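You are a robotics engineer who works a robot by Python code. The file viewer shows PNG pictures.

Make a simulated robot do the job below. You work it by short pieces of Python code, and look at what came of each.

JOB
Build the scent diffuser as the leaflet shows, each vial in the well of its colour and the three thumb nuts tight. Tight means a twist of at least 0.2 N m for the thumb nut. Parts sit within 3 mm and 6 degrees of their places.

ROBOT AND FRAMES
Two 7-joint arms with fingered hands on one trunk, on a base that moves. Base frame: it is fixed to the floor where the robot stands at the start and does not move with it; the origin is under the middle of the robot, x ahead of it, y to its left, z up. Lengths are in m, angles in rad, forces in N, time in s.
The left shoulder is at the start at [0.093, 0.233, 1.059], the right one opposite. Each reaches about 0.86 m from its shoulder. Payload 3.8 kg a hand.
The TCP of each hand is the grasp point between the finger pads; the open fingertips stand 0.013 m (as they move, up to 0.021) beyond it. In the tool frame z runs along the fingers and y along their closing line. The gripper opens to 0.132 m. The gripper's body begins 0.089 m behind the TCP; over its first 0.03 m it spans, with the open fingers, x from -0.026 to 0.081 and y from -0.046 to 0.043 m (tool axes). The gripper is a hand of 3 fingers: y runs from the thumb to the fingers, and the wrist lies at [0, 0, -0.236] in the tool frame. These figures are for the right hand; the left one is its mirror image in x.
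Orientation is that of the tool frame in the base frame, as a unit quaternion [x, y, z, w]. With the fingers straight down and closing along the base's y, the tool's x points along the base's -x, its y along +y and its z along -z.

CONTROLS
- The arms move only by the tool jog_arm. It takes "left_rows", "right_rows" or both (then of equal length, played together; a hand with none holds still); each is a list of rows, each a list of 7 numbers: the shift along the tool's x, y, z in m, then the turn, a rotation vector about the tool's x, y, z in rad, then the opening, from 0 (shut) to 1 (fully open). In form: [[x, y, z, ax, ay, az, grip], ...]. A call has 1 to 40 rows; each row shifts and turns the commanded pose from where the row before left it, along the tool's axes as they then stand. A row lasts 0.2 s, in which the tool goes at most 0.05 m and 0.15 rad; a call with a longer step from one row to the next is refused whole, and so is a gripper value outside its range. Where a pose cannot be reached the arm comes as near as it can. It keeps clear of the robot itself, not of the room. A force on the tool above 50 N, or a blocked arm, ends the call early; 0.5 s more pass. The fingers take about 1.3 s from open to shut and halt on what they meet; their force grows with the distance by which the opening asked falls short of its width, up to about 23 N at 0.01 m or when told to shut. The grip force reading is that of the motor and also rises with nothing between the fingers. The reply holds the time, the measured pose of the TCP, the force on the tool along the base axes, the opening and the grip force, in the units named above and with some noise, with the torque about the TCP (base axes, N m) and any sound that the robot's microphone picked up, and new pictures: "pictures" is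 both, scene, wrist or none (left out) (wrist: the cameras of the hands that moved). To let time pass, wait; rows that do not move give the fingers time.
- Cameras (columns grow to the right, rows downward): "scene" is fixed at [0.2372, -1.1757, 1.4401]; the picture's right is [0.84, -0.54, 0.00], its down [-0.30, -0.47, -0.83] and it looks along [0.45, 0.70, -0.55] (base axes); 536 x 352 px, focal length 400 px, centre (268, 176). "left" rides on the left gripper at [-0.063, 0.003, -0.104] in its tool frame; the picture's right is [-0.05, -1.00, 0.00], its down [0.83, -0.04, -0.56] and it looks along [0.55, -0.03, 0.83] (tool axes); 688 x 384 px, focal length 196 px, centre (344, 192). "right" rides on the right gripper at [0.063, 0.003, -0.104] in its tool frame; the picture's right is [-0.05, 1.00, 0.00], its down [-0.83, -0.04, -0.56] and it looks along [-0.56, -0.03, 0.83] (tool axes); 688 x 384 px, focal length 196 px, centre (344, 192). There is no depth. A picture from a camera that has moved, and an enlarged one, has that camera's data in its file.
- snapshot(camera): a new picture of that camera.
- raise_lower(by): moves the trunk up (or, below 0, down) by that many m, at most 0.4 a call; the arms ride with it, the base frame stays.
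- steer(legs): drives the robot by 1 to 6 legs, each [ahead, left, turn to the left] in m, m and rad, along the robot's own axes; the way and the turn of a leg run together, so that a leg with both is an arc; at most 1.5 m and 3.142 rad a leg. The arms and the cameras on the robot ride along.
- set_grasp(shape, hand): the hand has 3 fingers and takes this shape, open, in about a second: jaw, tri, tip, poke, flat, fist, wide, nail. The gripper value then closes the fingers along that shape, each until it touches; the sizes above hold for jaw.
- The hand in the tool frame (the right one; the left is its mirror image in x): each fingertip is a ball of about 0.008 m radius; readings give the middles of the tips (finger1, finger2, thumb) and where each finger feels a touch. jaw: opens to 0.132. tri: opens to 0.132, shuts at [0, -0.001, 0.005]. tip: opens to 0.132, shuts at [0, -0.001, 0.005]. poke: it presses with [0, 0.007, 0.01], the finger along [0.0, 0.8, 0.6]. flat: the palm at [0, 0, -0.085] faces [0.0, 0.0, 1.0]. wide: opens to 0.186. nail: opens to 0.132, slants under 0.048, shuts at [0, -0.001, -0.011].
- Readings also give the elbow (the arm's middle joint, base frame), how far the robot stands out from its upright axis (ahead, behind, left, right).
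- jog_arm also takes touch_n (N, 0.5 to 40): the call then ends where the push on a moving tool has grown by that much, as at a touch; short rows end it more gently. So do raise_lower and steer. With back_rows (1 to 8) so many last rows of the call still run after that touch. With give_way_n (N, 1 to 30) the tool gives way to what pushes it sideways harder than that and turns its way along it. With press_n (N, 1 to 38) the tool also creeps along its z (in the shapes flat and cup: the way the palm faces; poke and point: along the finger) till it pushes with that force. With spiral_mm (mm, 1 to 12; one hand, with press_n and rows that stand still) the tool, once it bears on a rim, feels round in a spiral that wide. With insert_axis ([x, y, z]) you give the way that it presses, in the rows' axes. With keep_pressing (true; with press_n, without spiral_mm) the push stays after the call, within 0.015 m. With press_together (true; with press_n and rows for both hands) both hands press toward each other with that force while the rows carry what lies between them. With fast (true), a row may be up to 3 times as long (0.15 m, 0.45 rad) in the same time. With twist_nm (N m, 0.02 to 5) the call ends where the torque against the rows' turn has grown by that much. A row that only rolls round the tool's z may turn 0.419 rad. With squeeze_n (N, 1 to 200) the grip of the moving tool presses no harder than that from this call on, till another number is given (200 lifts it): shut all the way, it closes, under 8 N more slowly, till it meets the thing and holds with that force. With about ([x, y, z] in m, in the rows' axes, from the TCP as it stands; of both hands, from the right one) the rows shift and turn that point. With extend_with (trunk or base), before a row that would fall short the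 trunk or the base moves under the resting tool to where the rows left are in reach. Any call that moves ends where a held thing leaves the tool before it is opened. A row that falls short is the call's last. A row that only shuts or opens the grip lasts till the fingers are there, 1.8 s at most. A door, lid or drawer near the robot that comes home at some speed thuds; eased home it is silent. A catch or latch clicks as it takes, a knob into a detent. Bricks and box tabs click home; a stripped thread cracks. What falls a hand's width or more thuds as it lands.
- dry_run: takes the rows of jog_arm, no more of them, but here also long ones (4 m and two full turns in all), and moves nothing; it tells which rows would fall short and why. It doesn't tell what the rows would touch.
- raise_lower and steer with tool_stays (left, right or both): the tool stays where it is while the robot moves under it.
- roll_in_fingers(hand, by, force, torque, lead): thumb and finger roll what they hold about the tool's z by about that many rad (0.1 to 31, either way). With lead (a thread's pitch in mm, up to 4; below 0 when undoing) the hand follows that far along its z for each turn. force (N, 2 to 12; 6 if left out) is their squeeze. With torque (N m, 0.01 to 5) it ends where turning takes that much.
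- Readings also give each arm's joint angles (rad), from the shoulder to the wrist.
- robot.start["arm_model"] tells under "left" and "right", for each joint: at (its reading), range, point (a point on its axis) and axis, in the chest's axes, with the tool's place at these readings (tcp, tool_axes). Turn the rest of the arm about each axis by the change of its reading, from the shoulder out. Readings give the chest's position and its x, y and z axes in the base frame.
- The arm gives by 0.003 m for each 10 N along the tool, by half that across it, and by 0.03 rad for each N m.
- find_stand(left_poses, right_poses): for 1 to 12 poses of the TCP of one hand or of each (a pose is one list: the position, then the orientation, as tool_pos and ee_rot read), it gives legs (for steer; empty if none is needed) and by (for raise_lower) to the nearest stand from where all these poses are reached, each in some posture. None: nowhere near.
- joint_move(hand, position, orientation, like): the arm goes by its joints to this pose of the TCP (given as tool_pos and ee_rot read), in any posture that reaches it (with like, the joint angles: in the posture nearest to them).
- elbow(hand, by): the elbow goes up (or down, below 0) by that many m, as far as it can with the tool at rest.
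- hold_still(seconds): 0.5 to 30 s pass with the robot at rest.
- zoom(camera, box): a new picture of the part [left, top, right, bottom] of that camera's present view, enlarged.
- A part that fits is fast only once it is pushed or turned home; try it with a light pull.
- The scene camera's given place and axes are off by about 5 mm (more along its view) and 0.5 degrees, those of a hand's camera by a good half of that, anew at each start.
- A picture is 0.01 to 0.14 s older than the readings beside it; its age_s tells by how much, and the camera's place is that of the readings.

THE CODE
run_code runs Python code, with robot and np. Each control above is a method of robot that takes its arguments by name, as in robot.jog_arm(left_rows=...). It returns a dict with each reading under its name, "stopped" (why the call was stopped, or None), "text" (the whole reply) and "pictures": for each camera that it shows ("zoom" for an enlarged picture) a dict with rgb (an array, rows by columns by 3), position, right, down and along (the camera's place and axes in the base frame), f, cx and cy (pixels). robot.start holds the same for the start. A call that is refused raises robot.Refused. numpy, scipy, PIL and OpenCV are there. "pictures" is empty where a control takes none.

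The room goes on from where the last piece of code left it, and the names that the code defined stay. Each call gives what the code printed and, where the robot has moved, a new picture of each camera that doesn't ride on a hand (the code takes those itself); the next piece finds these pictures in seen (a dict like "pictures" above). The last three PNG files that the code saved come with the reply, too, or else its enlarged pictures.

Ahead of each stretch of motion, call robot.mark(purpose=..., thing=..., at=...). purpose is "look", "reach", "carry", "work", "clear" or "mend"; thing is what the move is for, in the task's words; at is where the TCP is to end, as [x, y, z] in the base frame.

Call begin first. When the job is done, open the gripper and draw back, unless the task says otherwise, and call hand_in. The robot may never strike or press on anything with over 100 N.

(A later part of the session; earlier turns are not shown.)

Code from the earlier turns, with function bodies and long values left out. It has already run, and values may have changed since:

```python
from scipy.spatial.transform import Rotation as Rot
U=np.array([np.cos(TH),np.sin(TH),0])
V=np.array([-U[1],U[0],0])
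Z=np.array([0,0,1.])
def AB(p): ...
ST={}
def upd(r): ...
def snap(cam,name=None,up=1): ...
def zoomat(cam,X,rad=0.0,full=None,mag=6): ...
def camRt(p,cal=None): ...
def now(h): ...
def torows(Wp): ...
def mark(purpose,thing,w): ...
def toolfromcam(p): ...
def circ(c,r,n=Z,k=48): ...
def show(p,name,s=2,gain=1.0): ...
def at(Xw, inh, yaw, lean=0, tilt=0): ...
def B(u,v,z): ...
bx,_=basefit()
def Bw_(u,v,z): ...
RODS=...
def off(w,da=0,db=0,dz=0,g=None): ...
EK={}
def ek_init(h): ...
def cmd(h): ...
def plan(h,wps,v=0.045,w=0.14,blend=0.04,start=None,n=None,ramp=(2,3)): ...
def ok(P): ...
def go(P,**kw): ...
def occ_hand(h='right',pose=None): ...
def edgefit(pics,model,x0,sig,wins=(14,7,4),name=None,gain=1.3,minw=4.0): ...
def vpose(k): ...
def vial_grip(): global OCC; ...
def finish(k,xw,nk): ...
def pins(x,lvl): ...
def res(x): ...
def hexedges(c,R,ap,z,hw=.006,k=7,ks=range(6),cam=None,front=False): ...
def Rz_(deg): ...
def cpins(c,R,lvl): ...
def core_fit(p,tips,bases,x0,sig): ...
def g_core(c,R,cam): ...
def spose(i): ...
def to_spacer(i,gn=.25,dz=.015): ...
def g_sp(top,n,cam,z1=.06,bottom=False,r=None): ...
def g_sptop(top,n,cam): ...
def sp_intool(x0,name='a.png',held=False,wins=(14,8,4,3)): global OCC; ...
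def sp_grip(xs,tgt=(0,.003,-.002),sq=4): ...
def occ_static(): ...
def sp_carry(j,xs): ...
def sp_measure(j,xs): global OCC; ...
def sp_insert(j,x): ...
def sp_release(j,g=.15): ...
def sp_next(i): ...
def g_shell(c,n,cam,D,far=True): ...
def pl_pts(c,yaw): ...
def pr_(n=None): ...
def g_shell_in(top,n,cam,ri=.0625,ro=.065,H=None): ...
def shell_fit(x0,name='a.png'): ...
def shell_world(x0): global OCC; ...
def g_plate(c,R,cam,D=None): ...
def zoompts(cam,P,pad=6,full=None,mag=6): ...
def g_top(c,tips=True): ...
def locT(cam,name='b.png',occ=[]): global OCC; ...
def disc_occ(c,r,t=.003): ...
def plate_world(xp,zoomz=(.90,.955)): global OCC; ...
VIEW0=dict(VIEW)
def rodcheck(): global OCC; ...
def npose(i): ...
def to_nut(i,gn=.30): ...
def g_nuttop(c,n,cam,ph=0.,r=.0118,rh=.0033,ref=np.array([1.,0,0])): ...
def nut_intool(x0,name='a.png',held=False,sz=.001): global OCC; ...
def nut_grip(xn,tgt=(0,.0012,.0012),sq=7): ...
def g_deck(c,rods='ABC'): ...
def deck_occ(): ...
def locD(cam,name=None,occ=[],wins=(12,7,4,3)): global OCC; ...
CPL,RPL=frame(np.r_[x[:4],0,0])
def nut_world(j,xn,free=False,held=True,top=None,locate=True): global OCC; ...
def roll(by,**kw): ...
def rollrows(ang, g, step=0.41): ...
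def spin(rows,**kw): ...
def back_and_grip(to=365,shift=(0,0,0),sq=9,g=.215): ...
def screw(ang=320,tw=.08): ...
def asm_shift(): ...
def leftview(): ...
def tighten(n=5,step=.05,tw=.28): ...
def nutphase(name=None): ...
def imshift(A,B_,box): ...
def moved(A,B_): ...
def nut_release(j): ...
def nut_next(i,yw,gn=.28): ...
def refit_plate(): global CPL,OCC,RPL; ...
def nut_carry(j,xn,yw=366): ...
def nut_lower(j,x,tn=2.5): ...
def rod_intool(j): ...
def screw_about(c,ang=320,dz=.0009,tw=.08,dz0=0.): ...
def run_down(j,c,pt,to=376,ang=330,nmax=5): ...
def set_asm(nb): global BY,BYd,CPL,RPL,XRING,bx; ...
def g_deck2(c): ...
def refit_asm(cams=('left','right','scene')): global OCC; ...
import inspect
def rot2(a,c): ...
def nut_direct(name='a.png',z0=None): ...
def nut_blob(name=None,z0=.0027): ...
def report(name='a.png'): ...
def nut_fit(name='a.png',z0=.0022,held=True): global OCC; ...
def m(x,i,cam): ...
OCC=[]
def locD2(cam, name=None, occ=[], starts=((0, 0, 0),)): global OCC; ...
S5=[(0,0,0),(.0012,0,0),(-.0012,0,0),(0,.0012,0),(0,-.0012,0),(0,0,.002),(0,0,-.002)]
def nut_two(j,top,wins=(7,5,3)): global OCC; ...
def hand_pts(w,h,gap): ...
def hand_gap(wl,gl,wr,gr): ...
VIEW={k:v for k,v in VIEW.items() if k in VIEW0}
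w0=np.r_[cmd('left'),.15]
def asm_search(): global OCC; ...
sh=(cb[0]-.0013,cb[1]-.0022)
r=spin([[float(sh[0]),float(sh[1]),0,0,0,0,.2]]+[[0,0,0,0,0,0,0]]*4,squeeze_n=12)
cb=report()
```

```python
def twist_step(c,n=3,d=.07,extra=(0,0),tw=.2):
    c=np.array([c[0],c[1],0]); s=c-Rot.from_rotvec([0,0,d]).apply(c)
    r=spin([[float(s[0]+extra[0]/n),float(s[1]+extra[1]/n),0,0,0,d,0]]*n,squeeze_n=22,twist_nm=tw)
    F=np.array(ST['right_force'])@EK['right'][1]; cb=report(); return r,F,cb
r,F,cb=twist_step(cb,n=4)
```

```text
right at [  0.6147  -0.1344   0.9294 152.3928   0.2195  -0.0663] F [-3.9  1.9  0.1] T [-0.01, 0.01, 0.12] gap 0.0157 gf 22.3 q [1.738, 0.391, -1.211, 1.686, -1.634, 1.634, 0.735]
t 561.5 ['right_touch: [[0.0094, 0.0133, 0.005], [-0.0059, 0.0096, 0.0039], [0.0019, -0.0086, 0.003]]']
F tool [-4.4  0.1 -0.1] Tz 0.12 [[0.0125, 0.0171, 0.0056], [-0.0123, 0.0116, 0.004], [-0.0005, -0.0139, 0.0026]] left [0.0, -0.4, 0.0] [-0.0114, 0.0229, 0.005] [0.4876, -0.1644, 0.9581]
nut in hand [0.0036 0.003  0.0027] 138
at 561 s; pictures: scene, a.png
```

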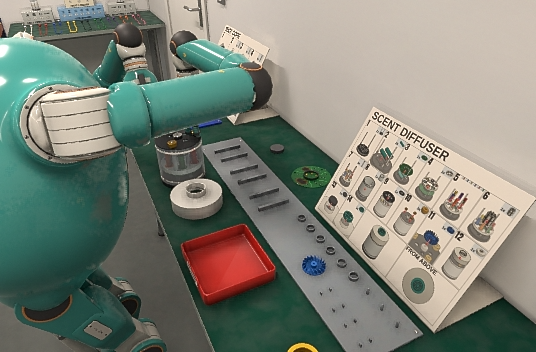

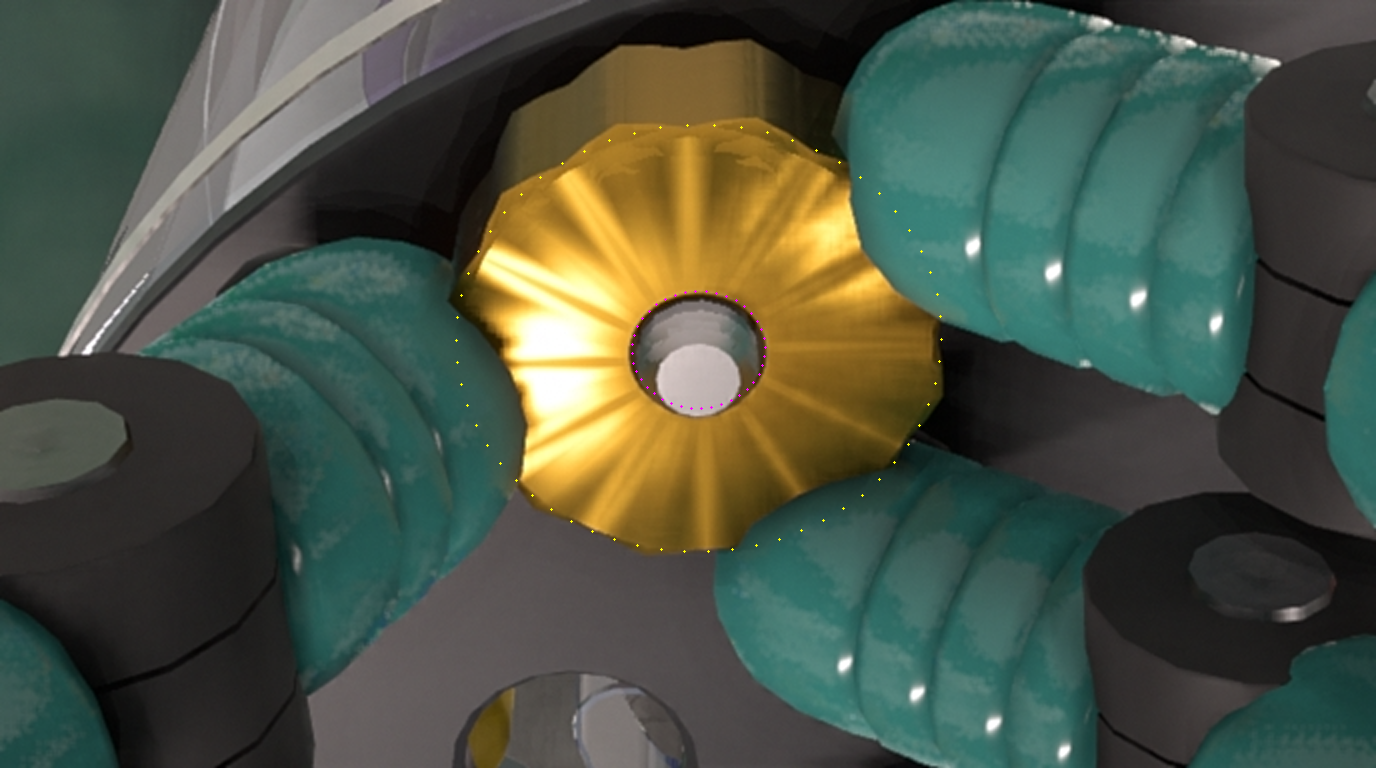

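```python
asm_search()
A_w=np.array(B(*RODS['A'],0)[:2]); inw=(bx[:2]-A_w)/np.linalg.norm(bx[:2]-A_w); cR=cmd('right')
for yw,tl in((60,14),(45,14),(75,14),(60,20)):
    tip=np.r_[A_w+inw*.008,.9364]; w=np.r_[at(tip,(0,-.046,.004),yw,0,tl),.4]
    P=plan('left',[off(w,-.003,0,.022,g=.4),off(w,0,0,.009,g=.4)],v=.02,w=.09,blend=.01)
    print(yw,tl,w.round(4),len(P),ok({'left':P}),[round(hand_gap(off(w,dz=-.004),.075,[*cR[:3],y,0,0],.016)*1000) for y in(80,95,110,130,152)],min(round(hand_gap(q_,q_[6]*.186,cR,.016)*1000) for q_ in P))
```

```text
[-0.0003 -0.0032 -0.002 ] (0.46, 0.68, [325, 210, 291])
moved [0.23 2.31] 0.07 [ 0.3  0.1  0.5 -0.1 -1.  -0.4 -0.   0.2  0.2] (0.64, 0.5, [256, 174, 228])
[ 0.5652 -0.1286 -0.2013]
60 14 [ 0.5194 -0.0613  0.9403 60.      0.     14.      0.4   ] 11 (True, 'every row is in reach') [11, 22, 30, 30, 30] 28
45 14 [ 0.5269 -0.0519  0.9403 45.      0.     14.      0.4   ] 14 (True, 'every row is in reach') [7, 19, 25, 25, 25] 24
75 14 [ 0.5146 -0.0723  0.9403 75.      0.     14.      0.4   ] 8 (True, 'every row is in reach') [14, 24, 32, 32, 32] 30
60 20 [ 0.5196 -0.0609  0.9402 60.      0.     20.      0.4   ] 11 (True, 'every row is in reach') [14, 23, 33, 35, 35] 30
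at 561 s; pictures: scene, a.png, b.png, c.png
```

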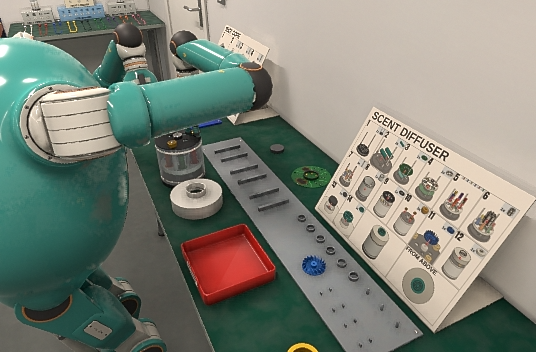

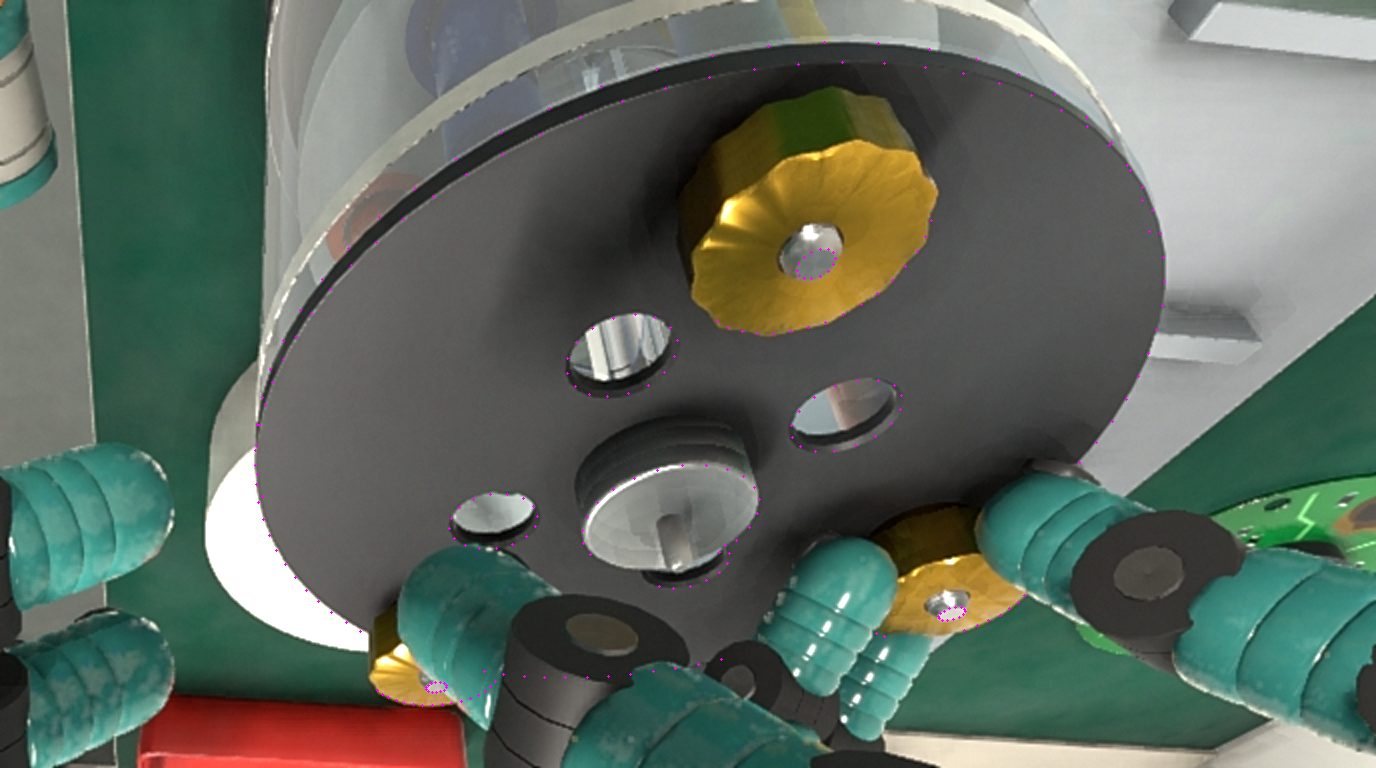

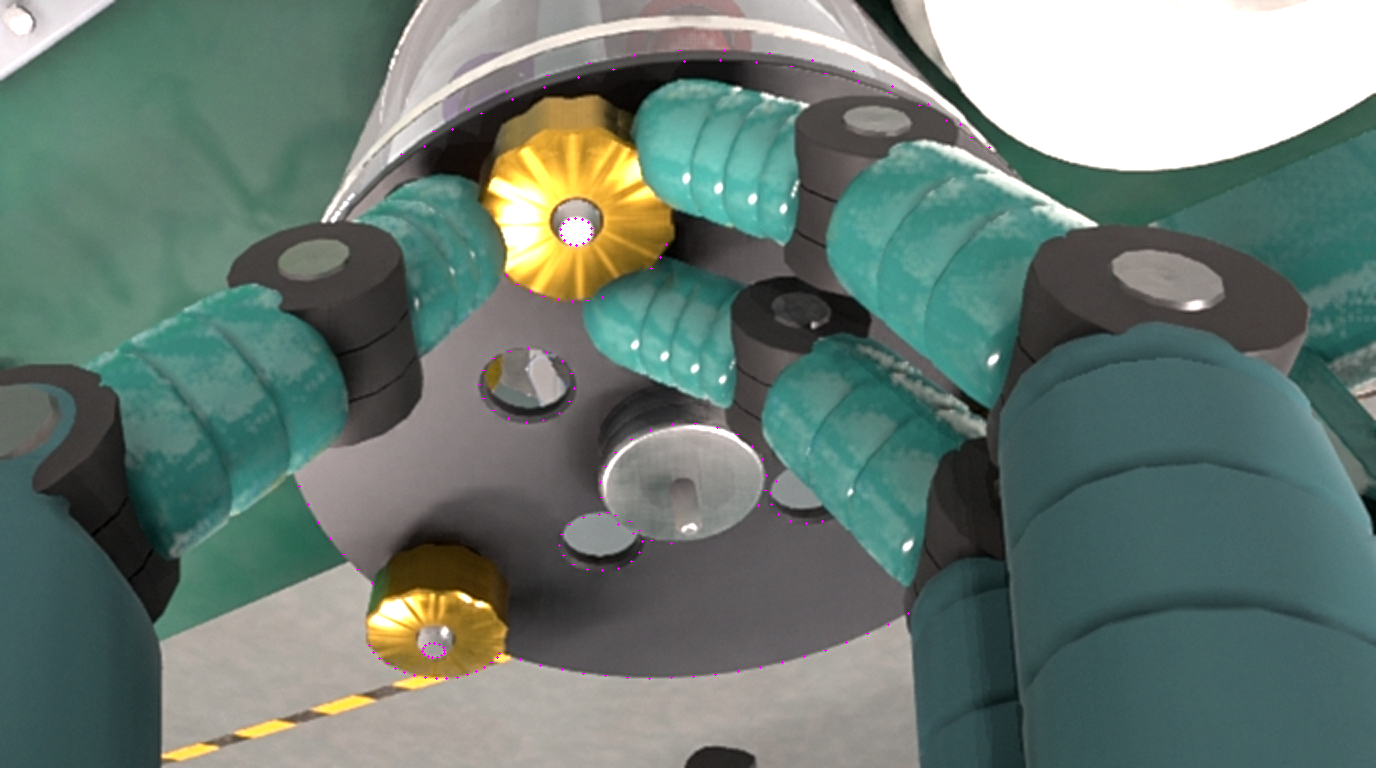

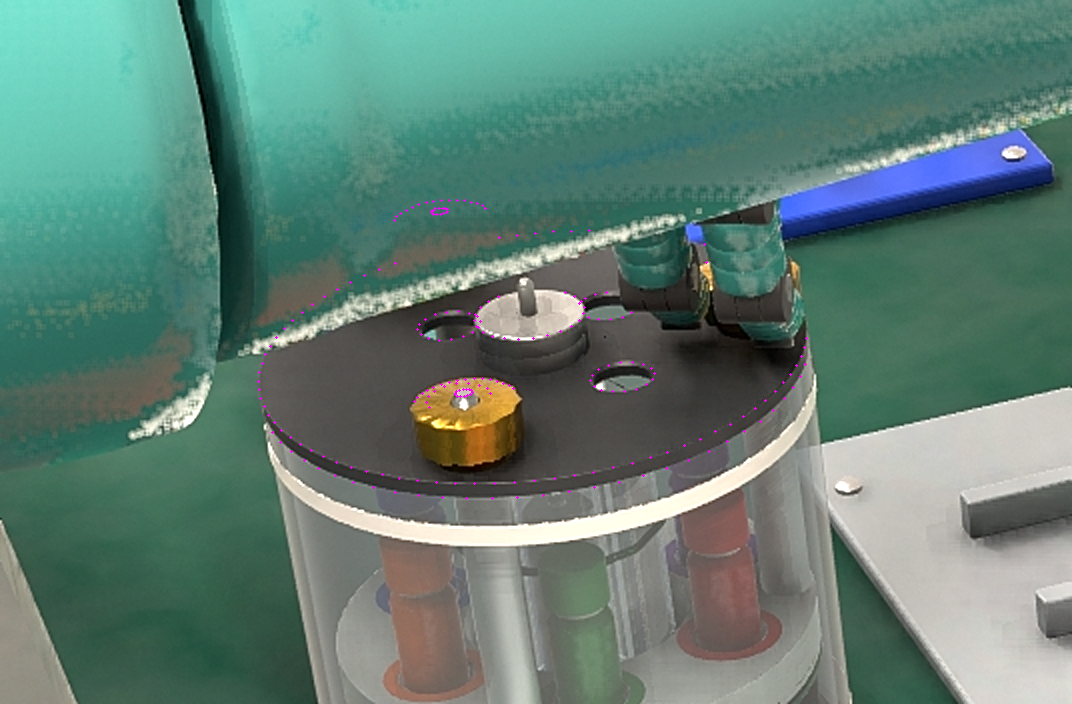

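```python
tip=np.r_[A_w+inw*.008,.9364]; wL=np.r_[at(tip,(0,-.046,.004),65,0,16),.4]
mark('reach','top of a tight thumb nut, to hold the diffuser still',wL)
P=plan('left',[off(wL,-.003,0,.022,g=.4),off(wL,0,0,.008,g=.4)],v=.02,w=.09,blend=.01)
r=go({'left':P}); print(ST['left_fingertips'])
pl=locD2('left','a.png',[],S5); pt,Rt=toolfromcam(pl); th=pt+Rt@np.array(ST['left_fingertips'][2]); print(AB(th-Bw_(*RODS['A'],.9274)),inw*.008)
show(zoomat('right',Bw_(*RODS['A'],.935),.02),'b.png')
```

```text
left at [ 0.5182 -0.0648  0.9504 64.713  -0.4219 15.9857] F [-1.4 -0.1  0.6] T [-0.01, 0.02, 0.0] gap 0.0734 gf 0.0 q [1.031, 1.117, -0.536, 2.347, -1.395, 1.733, 0.763]
t 563.5 ['right_touch: [[0.0097, 0.0133, 0.0046], [-0.0065, 0.0094, 0.0044], [0.0033, -0.0091, 0.0032]]']
[[-0.0124, 0.0442, 0.0059], [0.0126, 0.0453, 0.0046], [0.001, -0.0464, 0.0042]]
view left [-0.47  0.73  0.18 -0.13  1.11 -3.24] [0.26 0.26 0.21 1.31 1.48 1.31] (0.75, 0.28, [269])
[ 0.0009 -0.011   0.0182] [ 0.0012 -0.0079]
at 564 s; pictures: scene, a.png, b.png
```

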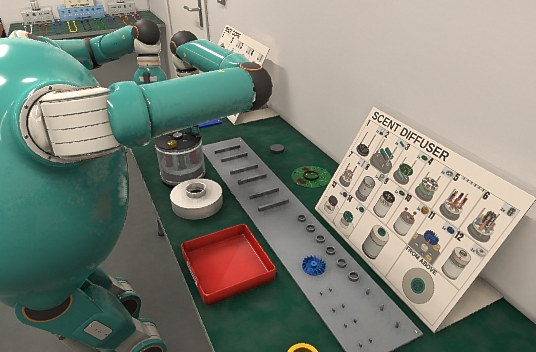

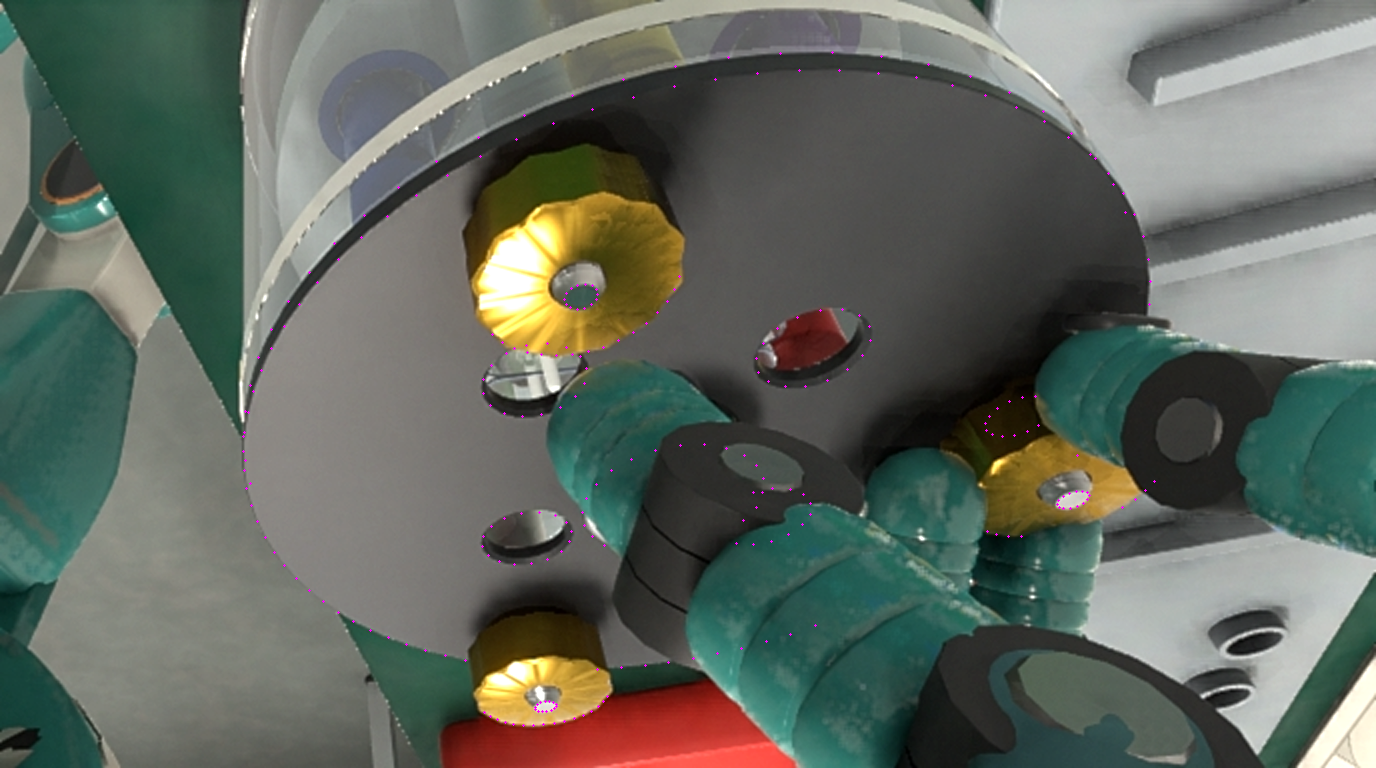

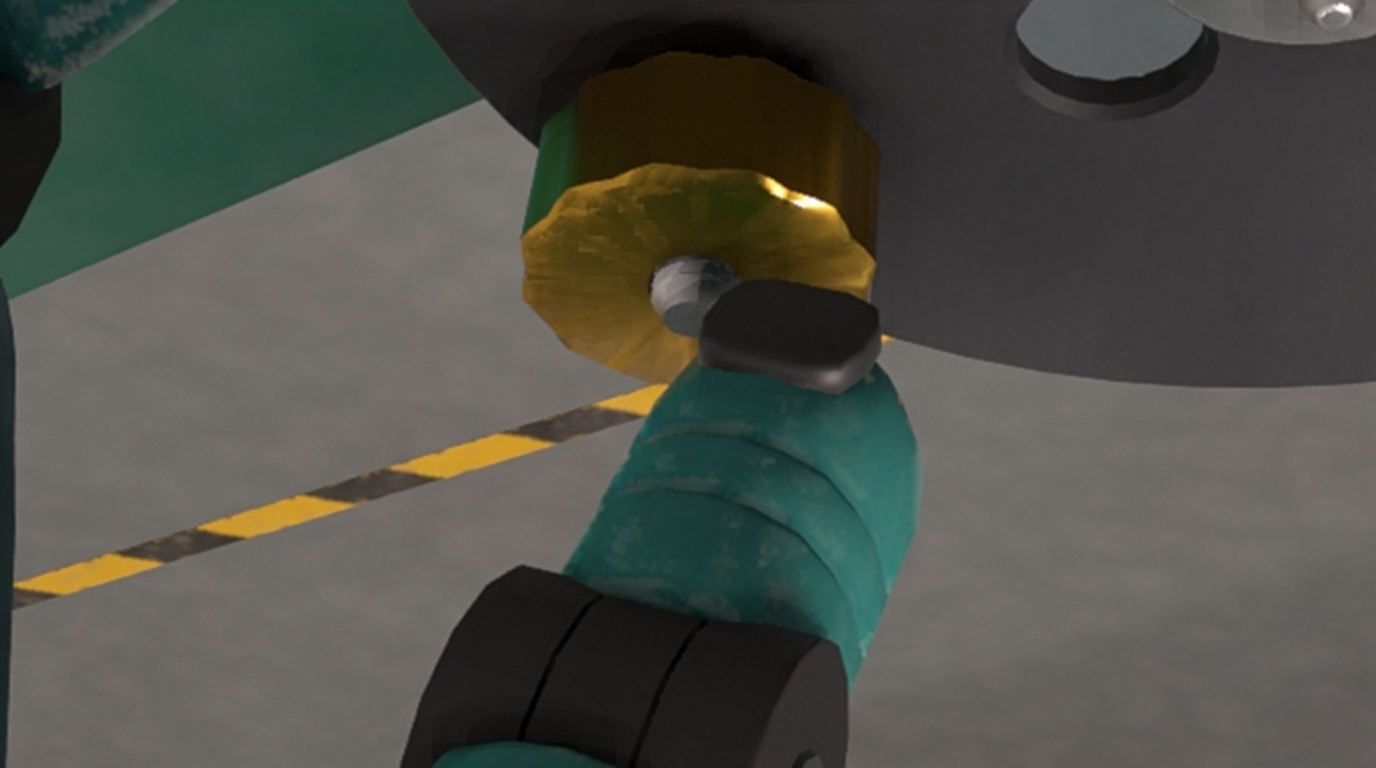

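```python
mark('work','diffuser, held down while the thumb nut is tightened',off(wL,dz=-.005))
w0=np.r_[cmd('left'),.4]; w1=off(w0,-.004,.0035,-.006)
r=go({'left':np.array([w0,off(w0,-.003,.0027,-.003),w1,off(w1,0,0,-.003),off(w1,.0001,-.0005,-.006),off(w1,.0002,-.001,-.008),off(w1,.0002,-.001,-.008),off(w1,.0002,-.001,-.008)])})
print(ST['left_fingertips'],ST['left_mean force'],ST['right_mean force']); cb=report(); show(zoomat('right',Bw_(*RODS['A'],.935),.02),'b.png')
```

```text
left at [ 0.5139 -0.061   0.9419 64.9191  1.0686 15.6537] F [-1.6  2.9 16.2] T [-0.36, -0.67, 0.14] gap 0.0727 gf 0.1 q [0.983, 1.14, -0.524, 2.374, -1.433, 1.7, 0.74]
t 565.1 ['left_mean force: [-1.16, 2.78, 15.72]', 'left_touch: [-, -, [-0.0041, -0.0498, 0.0121]]', 'right_mean force: [-1.36, 1.97, 0.72]', 'right_touch: [[0.0087, 0.0133, 0.0051], [-0.0059, 0.0094, 0.0043], [0.0017, -0.0089, 0.003]]']
[[-0.0124, 0.0442, 0.0059], [0.0126, 0.0453, 0.0046], [0.0003, -0.0444, 0.0039]] [-1.16, 2.78, 15.72] [-1.36, 1.97, 0.72]
F tool [-3.  -1.2 -0.2] Tz 0.09 [[0.0125, 0.0171, 0.0056], [-0.0123, 0.0116, 0.004], [-0.0005, -0.0139, 0.0026]] left [-1.3, 3.1, 16.2] [-0.0124, 0.0442, 0.0059] [0.5047, -0.1144, 0.9419]
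nut in hand [0.0038 0.003  0.0027] 41
at 565 s; pictures: scene, a.png, b.png
```

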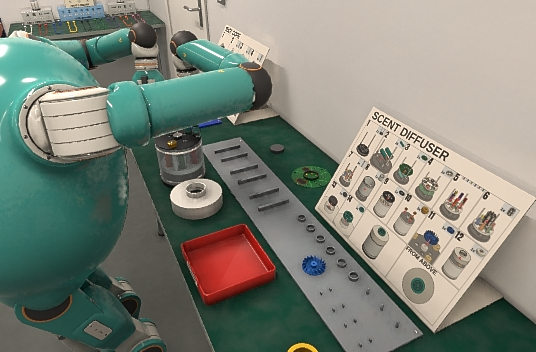

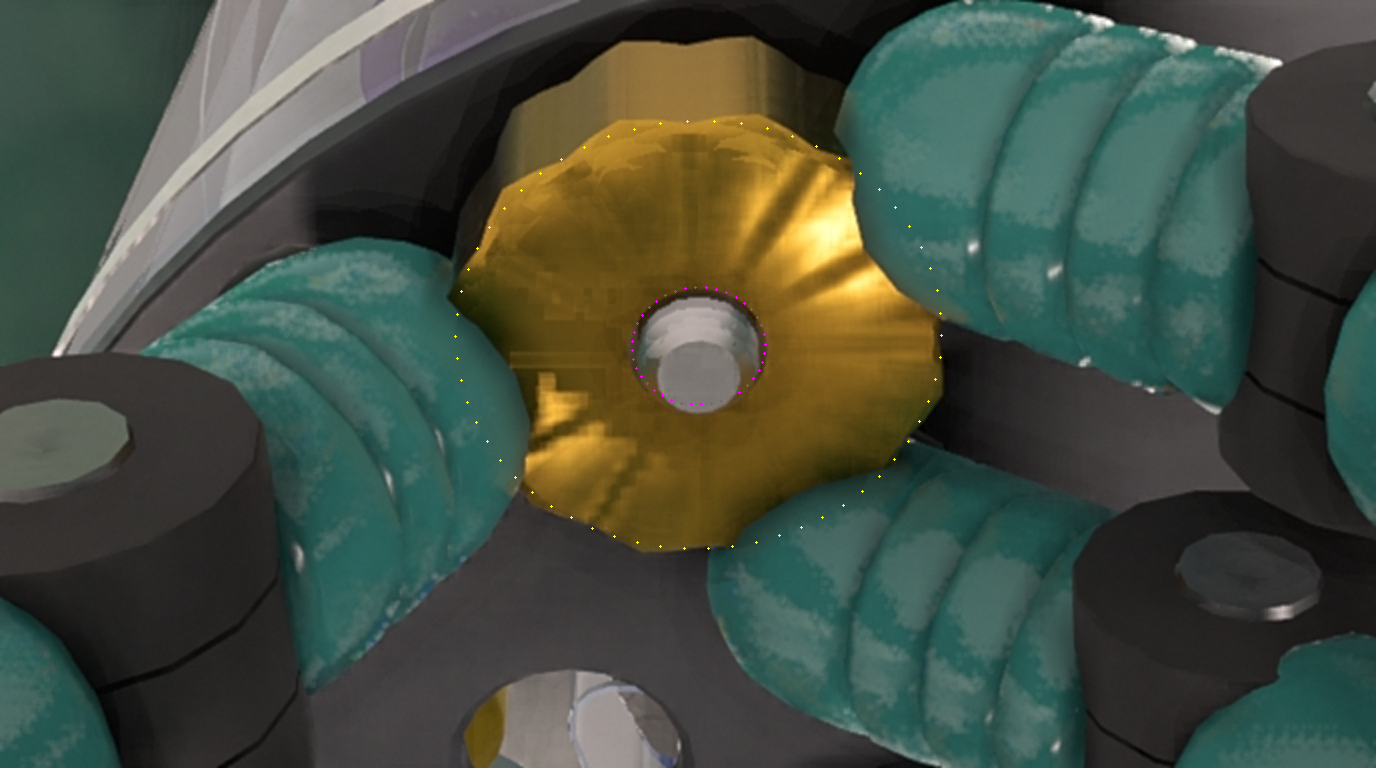

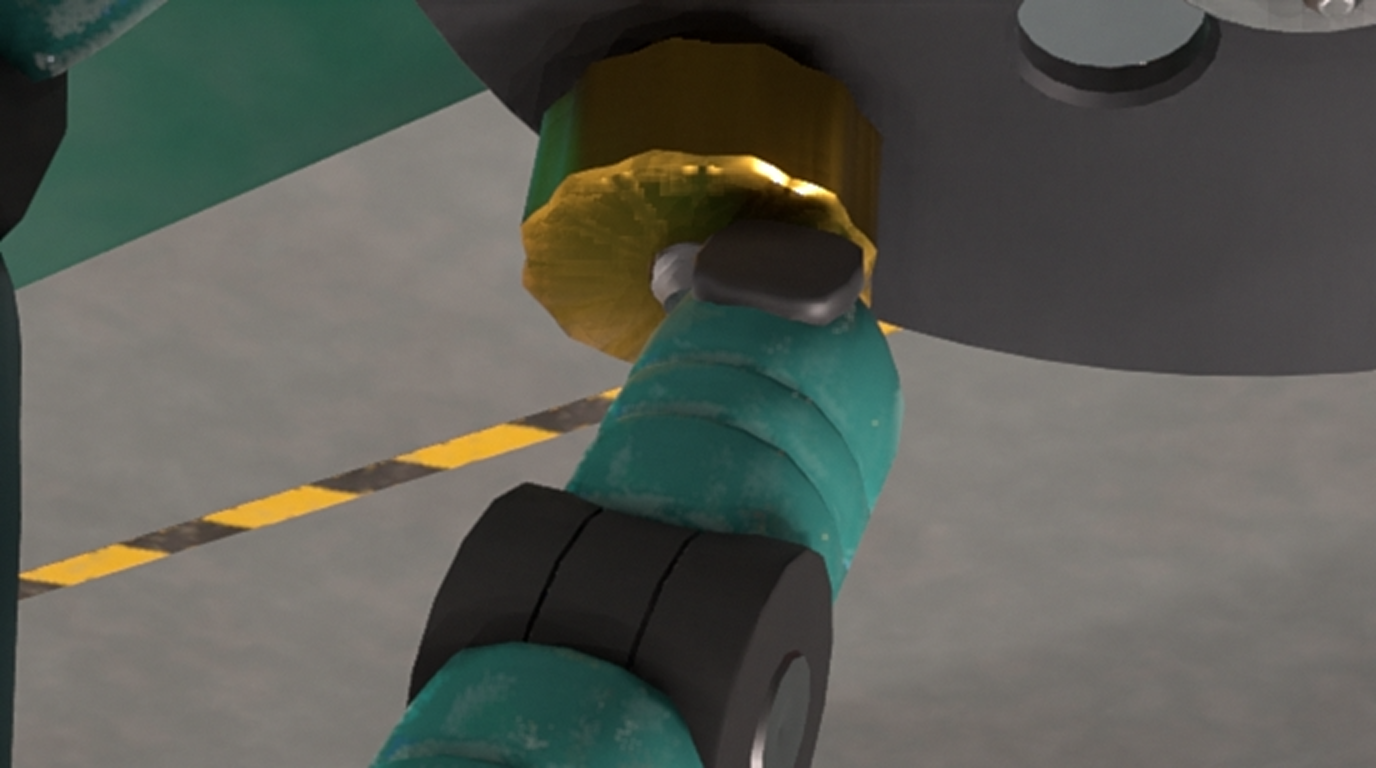

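```python
mark('work','thumb nut',cmd('right'))
r,F,cb=twist_step(cb,n=3,extra=(.0015,-.0003))
```

```text
right at [  0.6155  -0.1339   0.9293 140.4605   0.       0.    ] F [-3.4  3.8  0. ] T [0.0, 0.07, 0.2] gap 0.015 gf 21.8 q [1.735, 0.389, -1.211, 1.679, -1.639, 1.637, 0.939]
t 566.2 ['left_touch: [-, -, [-0.0049, -0.051, 0.0125]]', 'right_touch: [[0.0089, 0.0117, 0.0054], [-0.0061, 0.0075, 0.0038], [0.0023, -0.0089, 0.0028]]']
F tool [-5.  -0.7 -0. ] Tz 0.2 [[0.0125, 0.0171, 0.0056], [-0.0123, 0.0116, 0.004], [-0.0005, -0.0139, 0.0026]] left [-2.9, 4.5, 16.9] [-0.0124, 0.0442, 0.0059] [0.5043, -0.1139, 0.9423]
nut in hand [0.004  0.0032 0.0027] 29
at 566 s; pictures: scene, a.png
```

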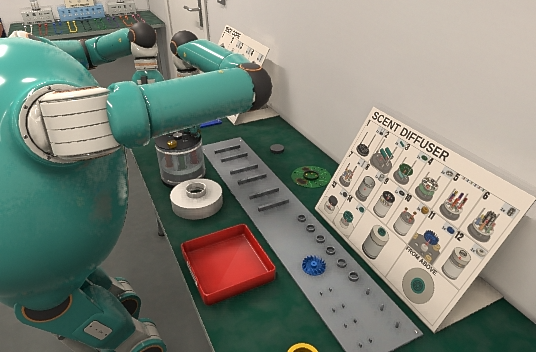

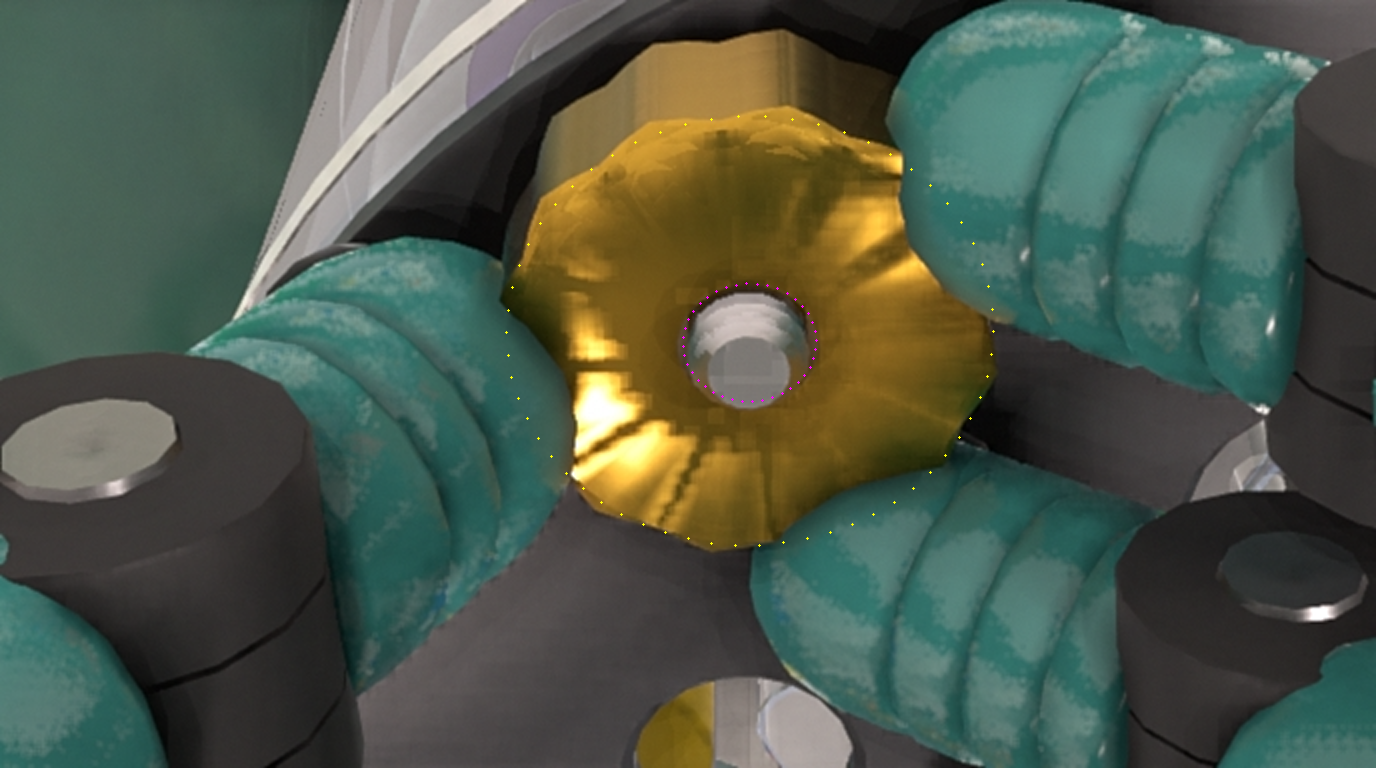

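```python
r,F,cb=twist_step(cb,n=3,extra=(.0003,-.0002),tw=.14)
```

```text
right at [  0.6178  -0.1328   0.9295 128.6149  -0.1651  -0.3016] F [-3.2  4.   0.1] T [-0.05, 0.02, 0.2] gap 0.0151 gf 22.4 q [1.73, 0.389, -1.206, 1.672, -1.637, 1.641, 1.138]
t 567.2 ['left_touch: [-, -, [-0.0045, -0.0511, 0.0128]]', 'right_touch: [[0.0091, 0.0133, 0.0053], [-0.0059, 0.0075, 0.0038], [0.0031, -0.0087, 0.0025]]']
F tool [-5.1  0.1 -0.1] Tz 0.2 [[0.0125, 0.0171, 0.0056], [-0.0123, 0.0116, 0.004], [-0.0005, -0.0139, 0.0026]] left [-1.8, 3.5, 15.2] [-0.0124, 0.0442, 0.0059] [0.5053, -0.1152, 0.9403]
nut in hand [0.004  0.0034 0.0027] 30
at 567 s; pictures: scene, a.png
```

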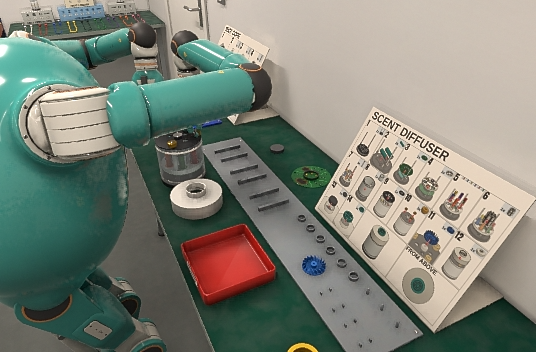

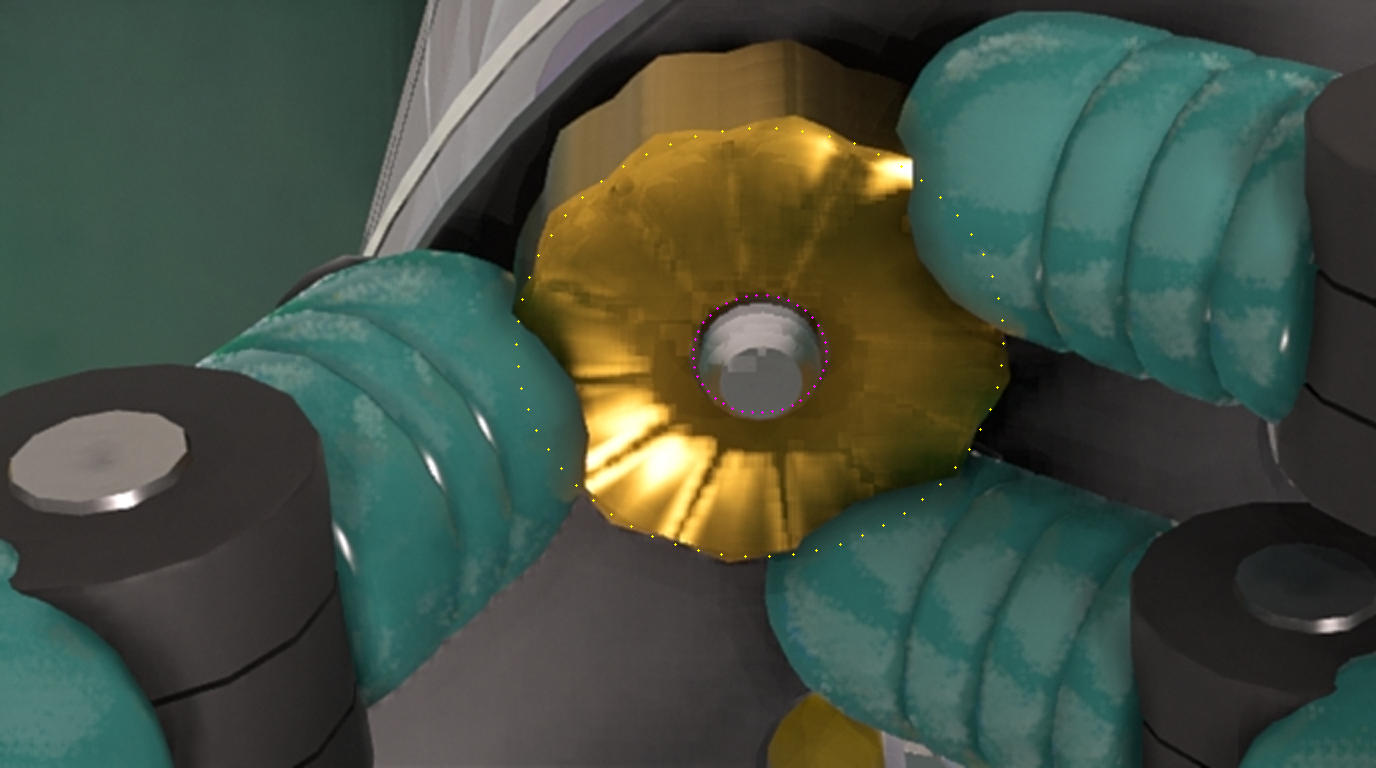

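```python
r,F,cb=twist_step(cb,n=5,extra=(0,0),tw=.14); print(r['stopped'],r.get('heard'))
```

```text
right at [  0.6203  -0.1347   0.9287 108.3404  -0.1611  -0.0174] F [-1.3 -1.3 -0.4] T [0.01, 0.06, 0.12] gap 0.0156 gf 22.1 q [1.724, 0.391, -1.199, 1.667, -1.644, 1.649, 1.484]
t 568.7 ['left_touch: [-, -, [-0.0046, -0.0512, 0.013]]', 'right_touch: [[0.0084, 0.0135, 0.0048], [-0.0079, 0.0107, 0.0051], [0.0001, -0.0079, 0.0032]]']
F tool [0.9 1.6 0.4] Tz 0.12 [[0.0125, 0.0171, 0.0056], [-0.0123, 0.0135, 0.0046], [0.0002, -0.0128, 0.0036]] left [-3.1, 3.9, 15.2] [-0.0124, 0.0442, 0.0059] [0.5056, -0.1154, 0.9403]
nut in hand [0.0022 0.0042 0.0027] 23
None None
at 569 s; pictures: scene, a.png
```

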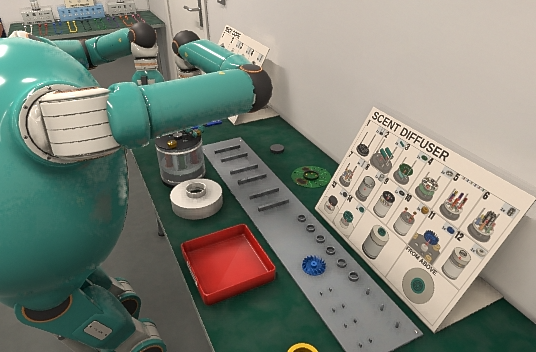

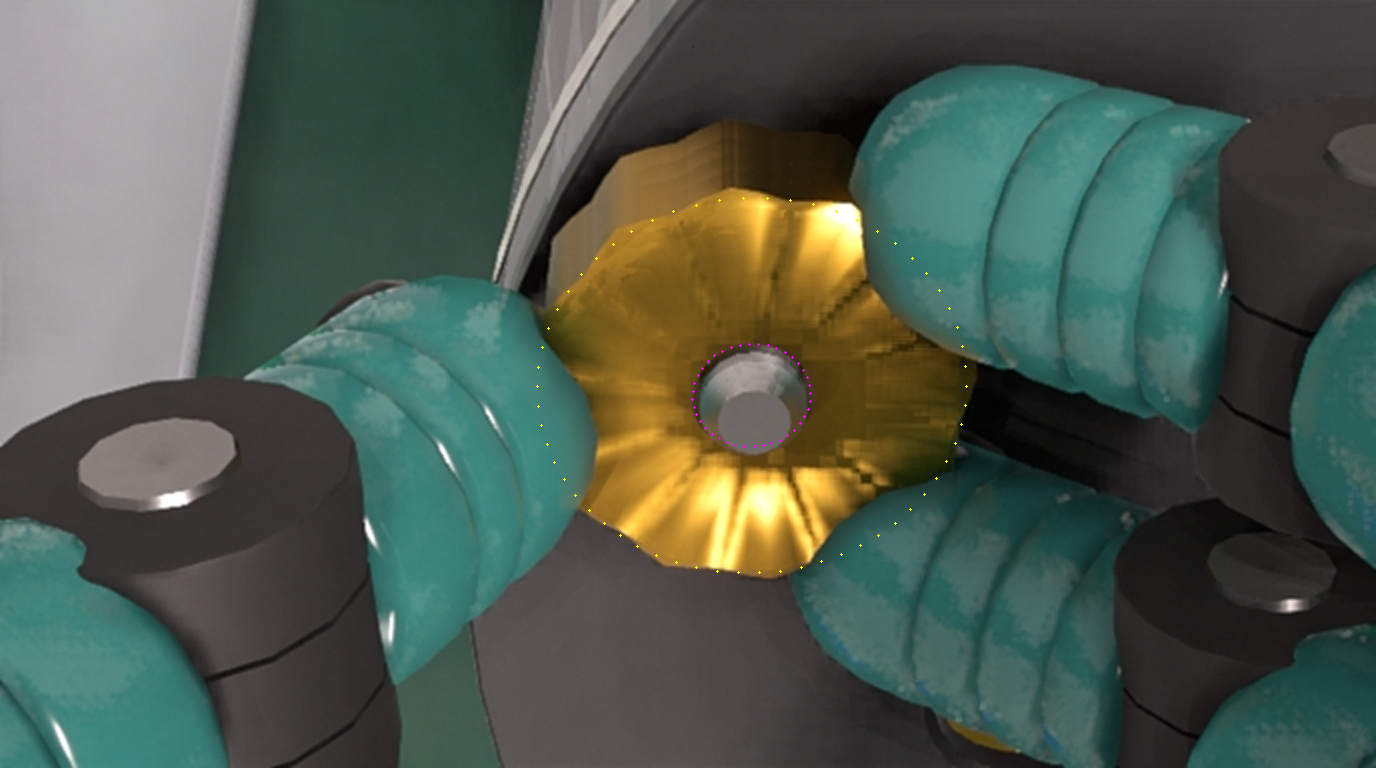

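```python
cR=cmd('right'); wl=now('left')
print([(y,round(hand_gap(wl,.073,[*cR[:3],y,0,0],.016)*1000)) for y in(108,100,90,85,80,75,70,65)])
print(robot.dry_run(right_rows=[[0,0,0,0,0,.07,0]]*10)['text'])
p=snap('left','a.png',2); p=snap('right','b.png',2)
```

```text
[(108, 37), (100, 31), (90, 24), (85, 20), (80, 16), (75, 13), (70, 11), (65, 9)]
every row is in reach
right fingertips at the last pose, as now bent (base frame): [[0.582, -0.201, 0.924], [0.597, -0.182, 0.924], [0.615, -0.205, 0.926]]
at 569 s; pictures: scene, a.png, b.png
```

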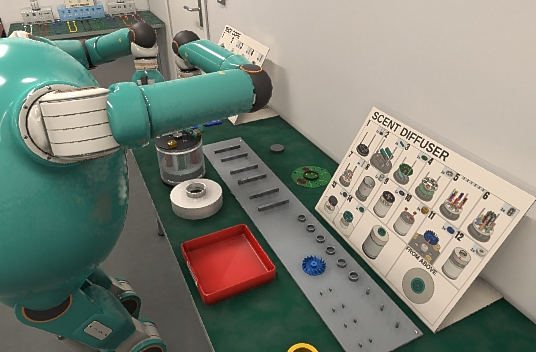

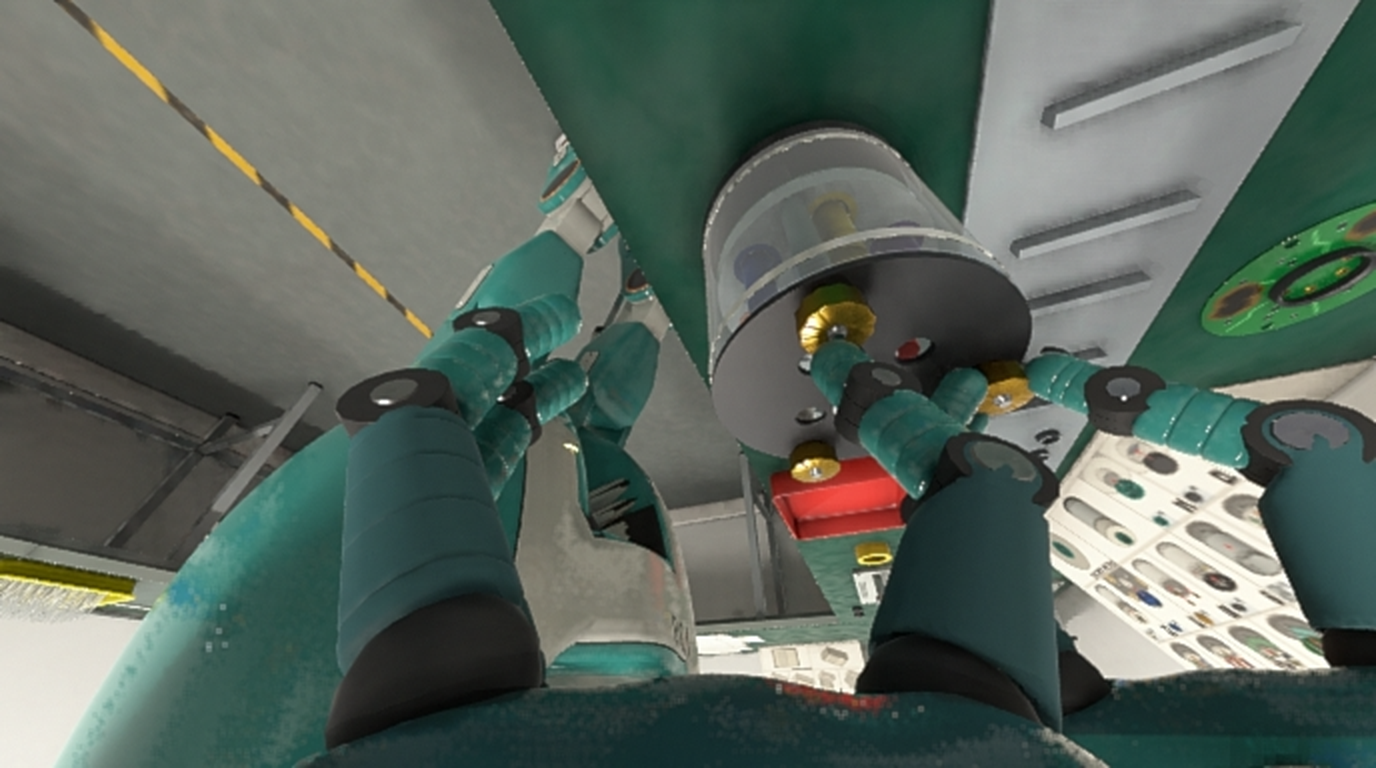

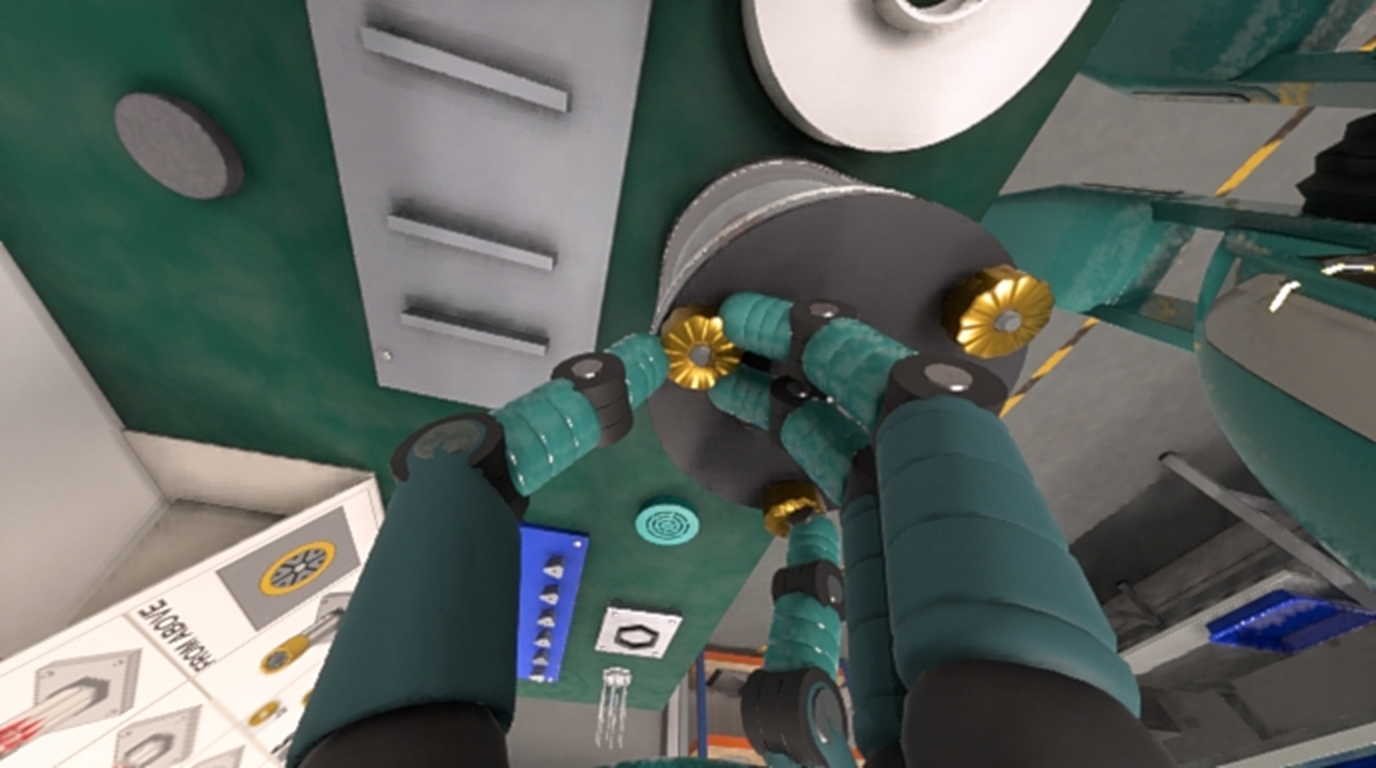

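```python
r,F,cb=twist_step(cb,n=5,extra=(.0003,.0012),tw=.18); print(r['stopped'],r.get('heard'))
```

```text
right at [ 0.622  -0.1381  0.93   96.4864 -0.2428 -0.0821] F [-4.2 -1.5 -1.3] T [0.08, 0.04, 0.22] gap 0.0155 gf 21.9 q [1.719, 0.396, -1.192, 1.676, -1.642, 1.655, 1.689]
t 570.1 ['left_touch: [-, -, [-0.005, -0.0566, 0.0127]]', 'right_touch: [[0.0077, 0.014, 0.0041], [-0.0076, 0.0117, 0.0053], [0.0011, -0.0078, 0.0032]]', 'stopped in row 4 (right hand): the torque grew by the amount asked; the commanded pose is now the measured one']
F tool [1.1 4.3 1.3] Tz 0.22 [[0.0124, 0.0159, 0.0043], [-0.0117, 0.0159, 0.0048], [0.0002, -0.0141, 0.0032]] left [1.2, -0.1, 0.7] [-0.0124, 0.0442, 0.0059] [0.5081, -0.114, 0.9407]
nut in hand [0.0006 0.0038 0.0027] 33
stopped in row 4 (right hand): the torque grew by the amount asked; the commanded pose is now the measured one None
at 570 s; pictures: scene, a.png
```

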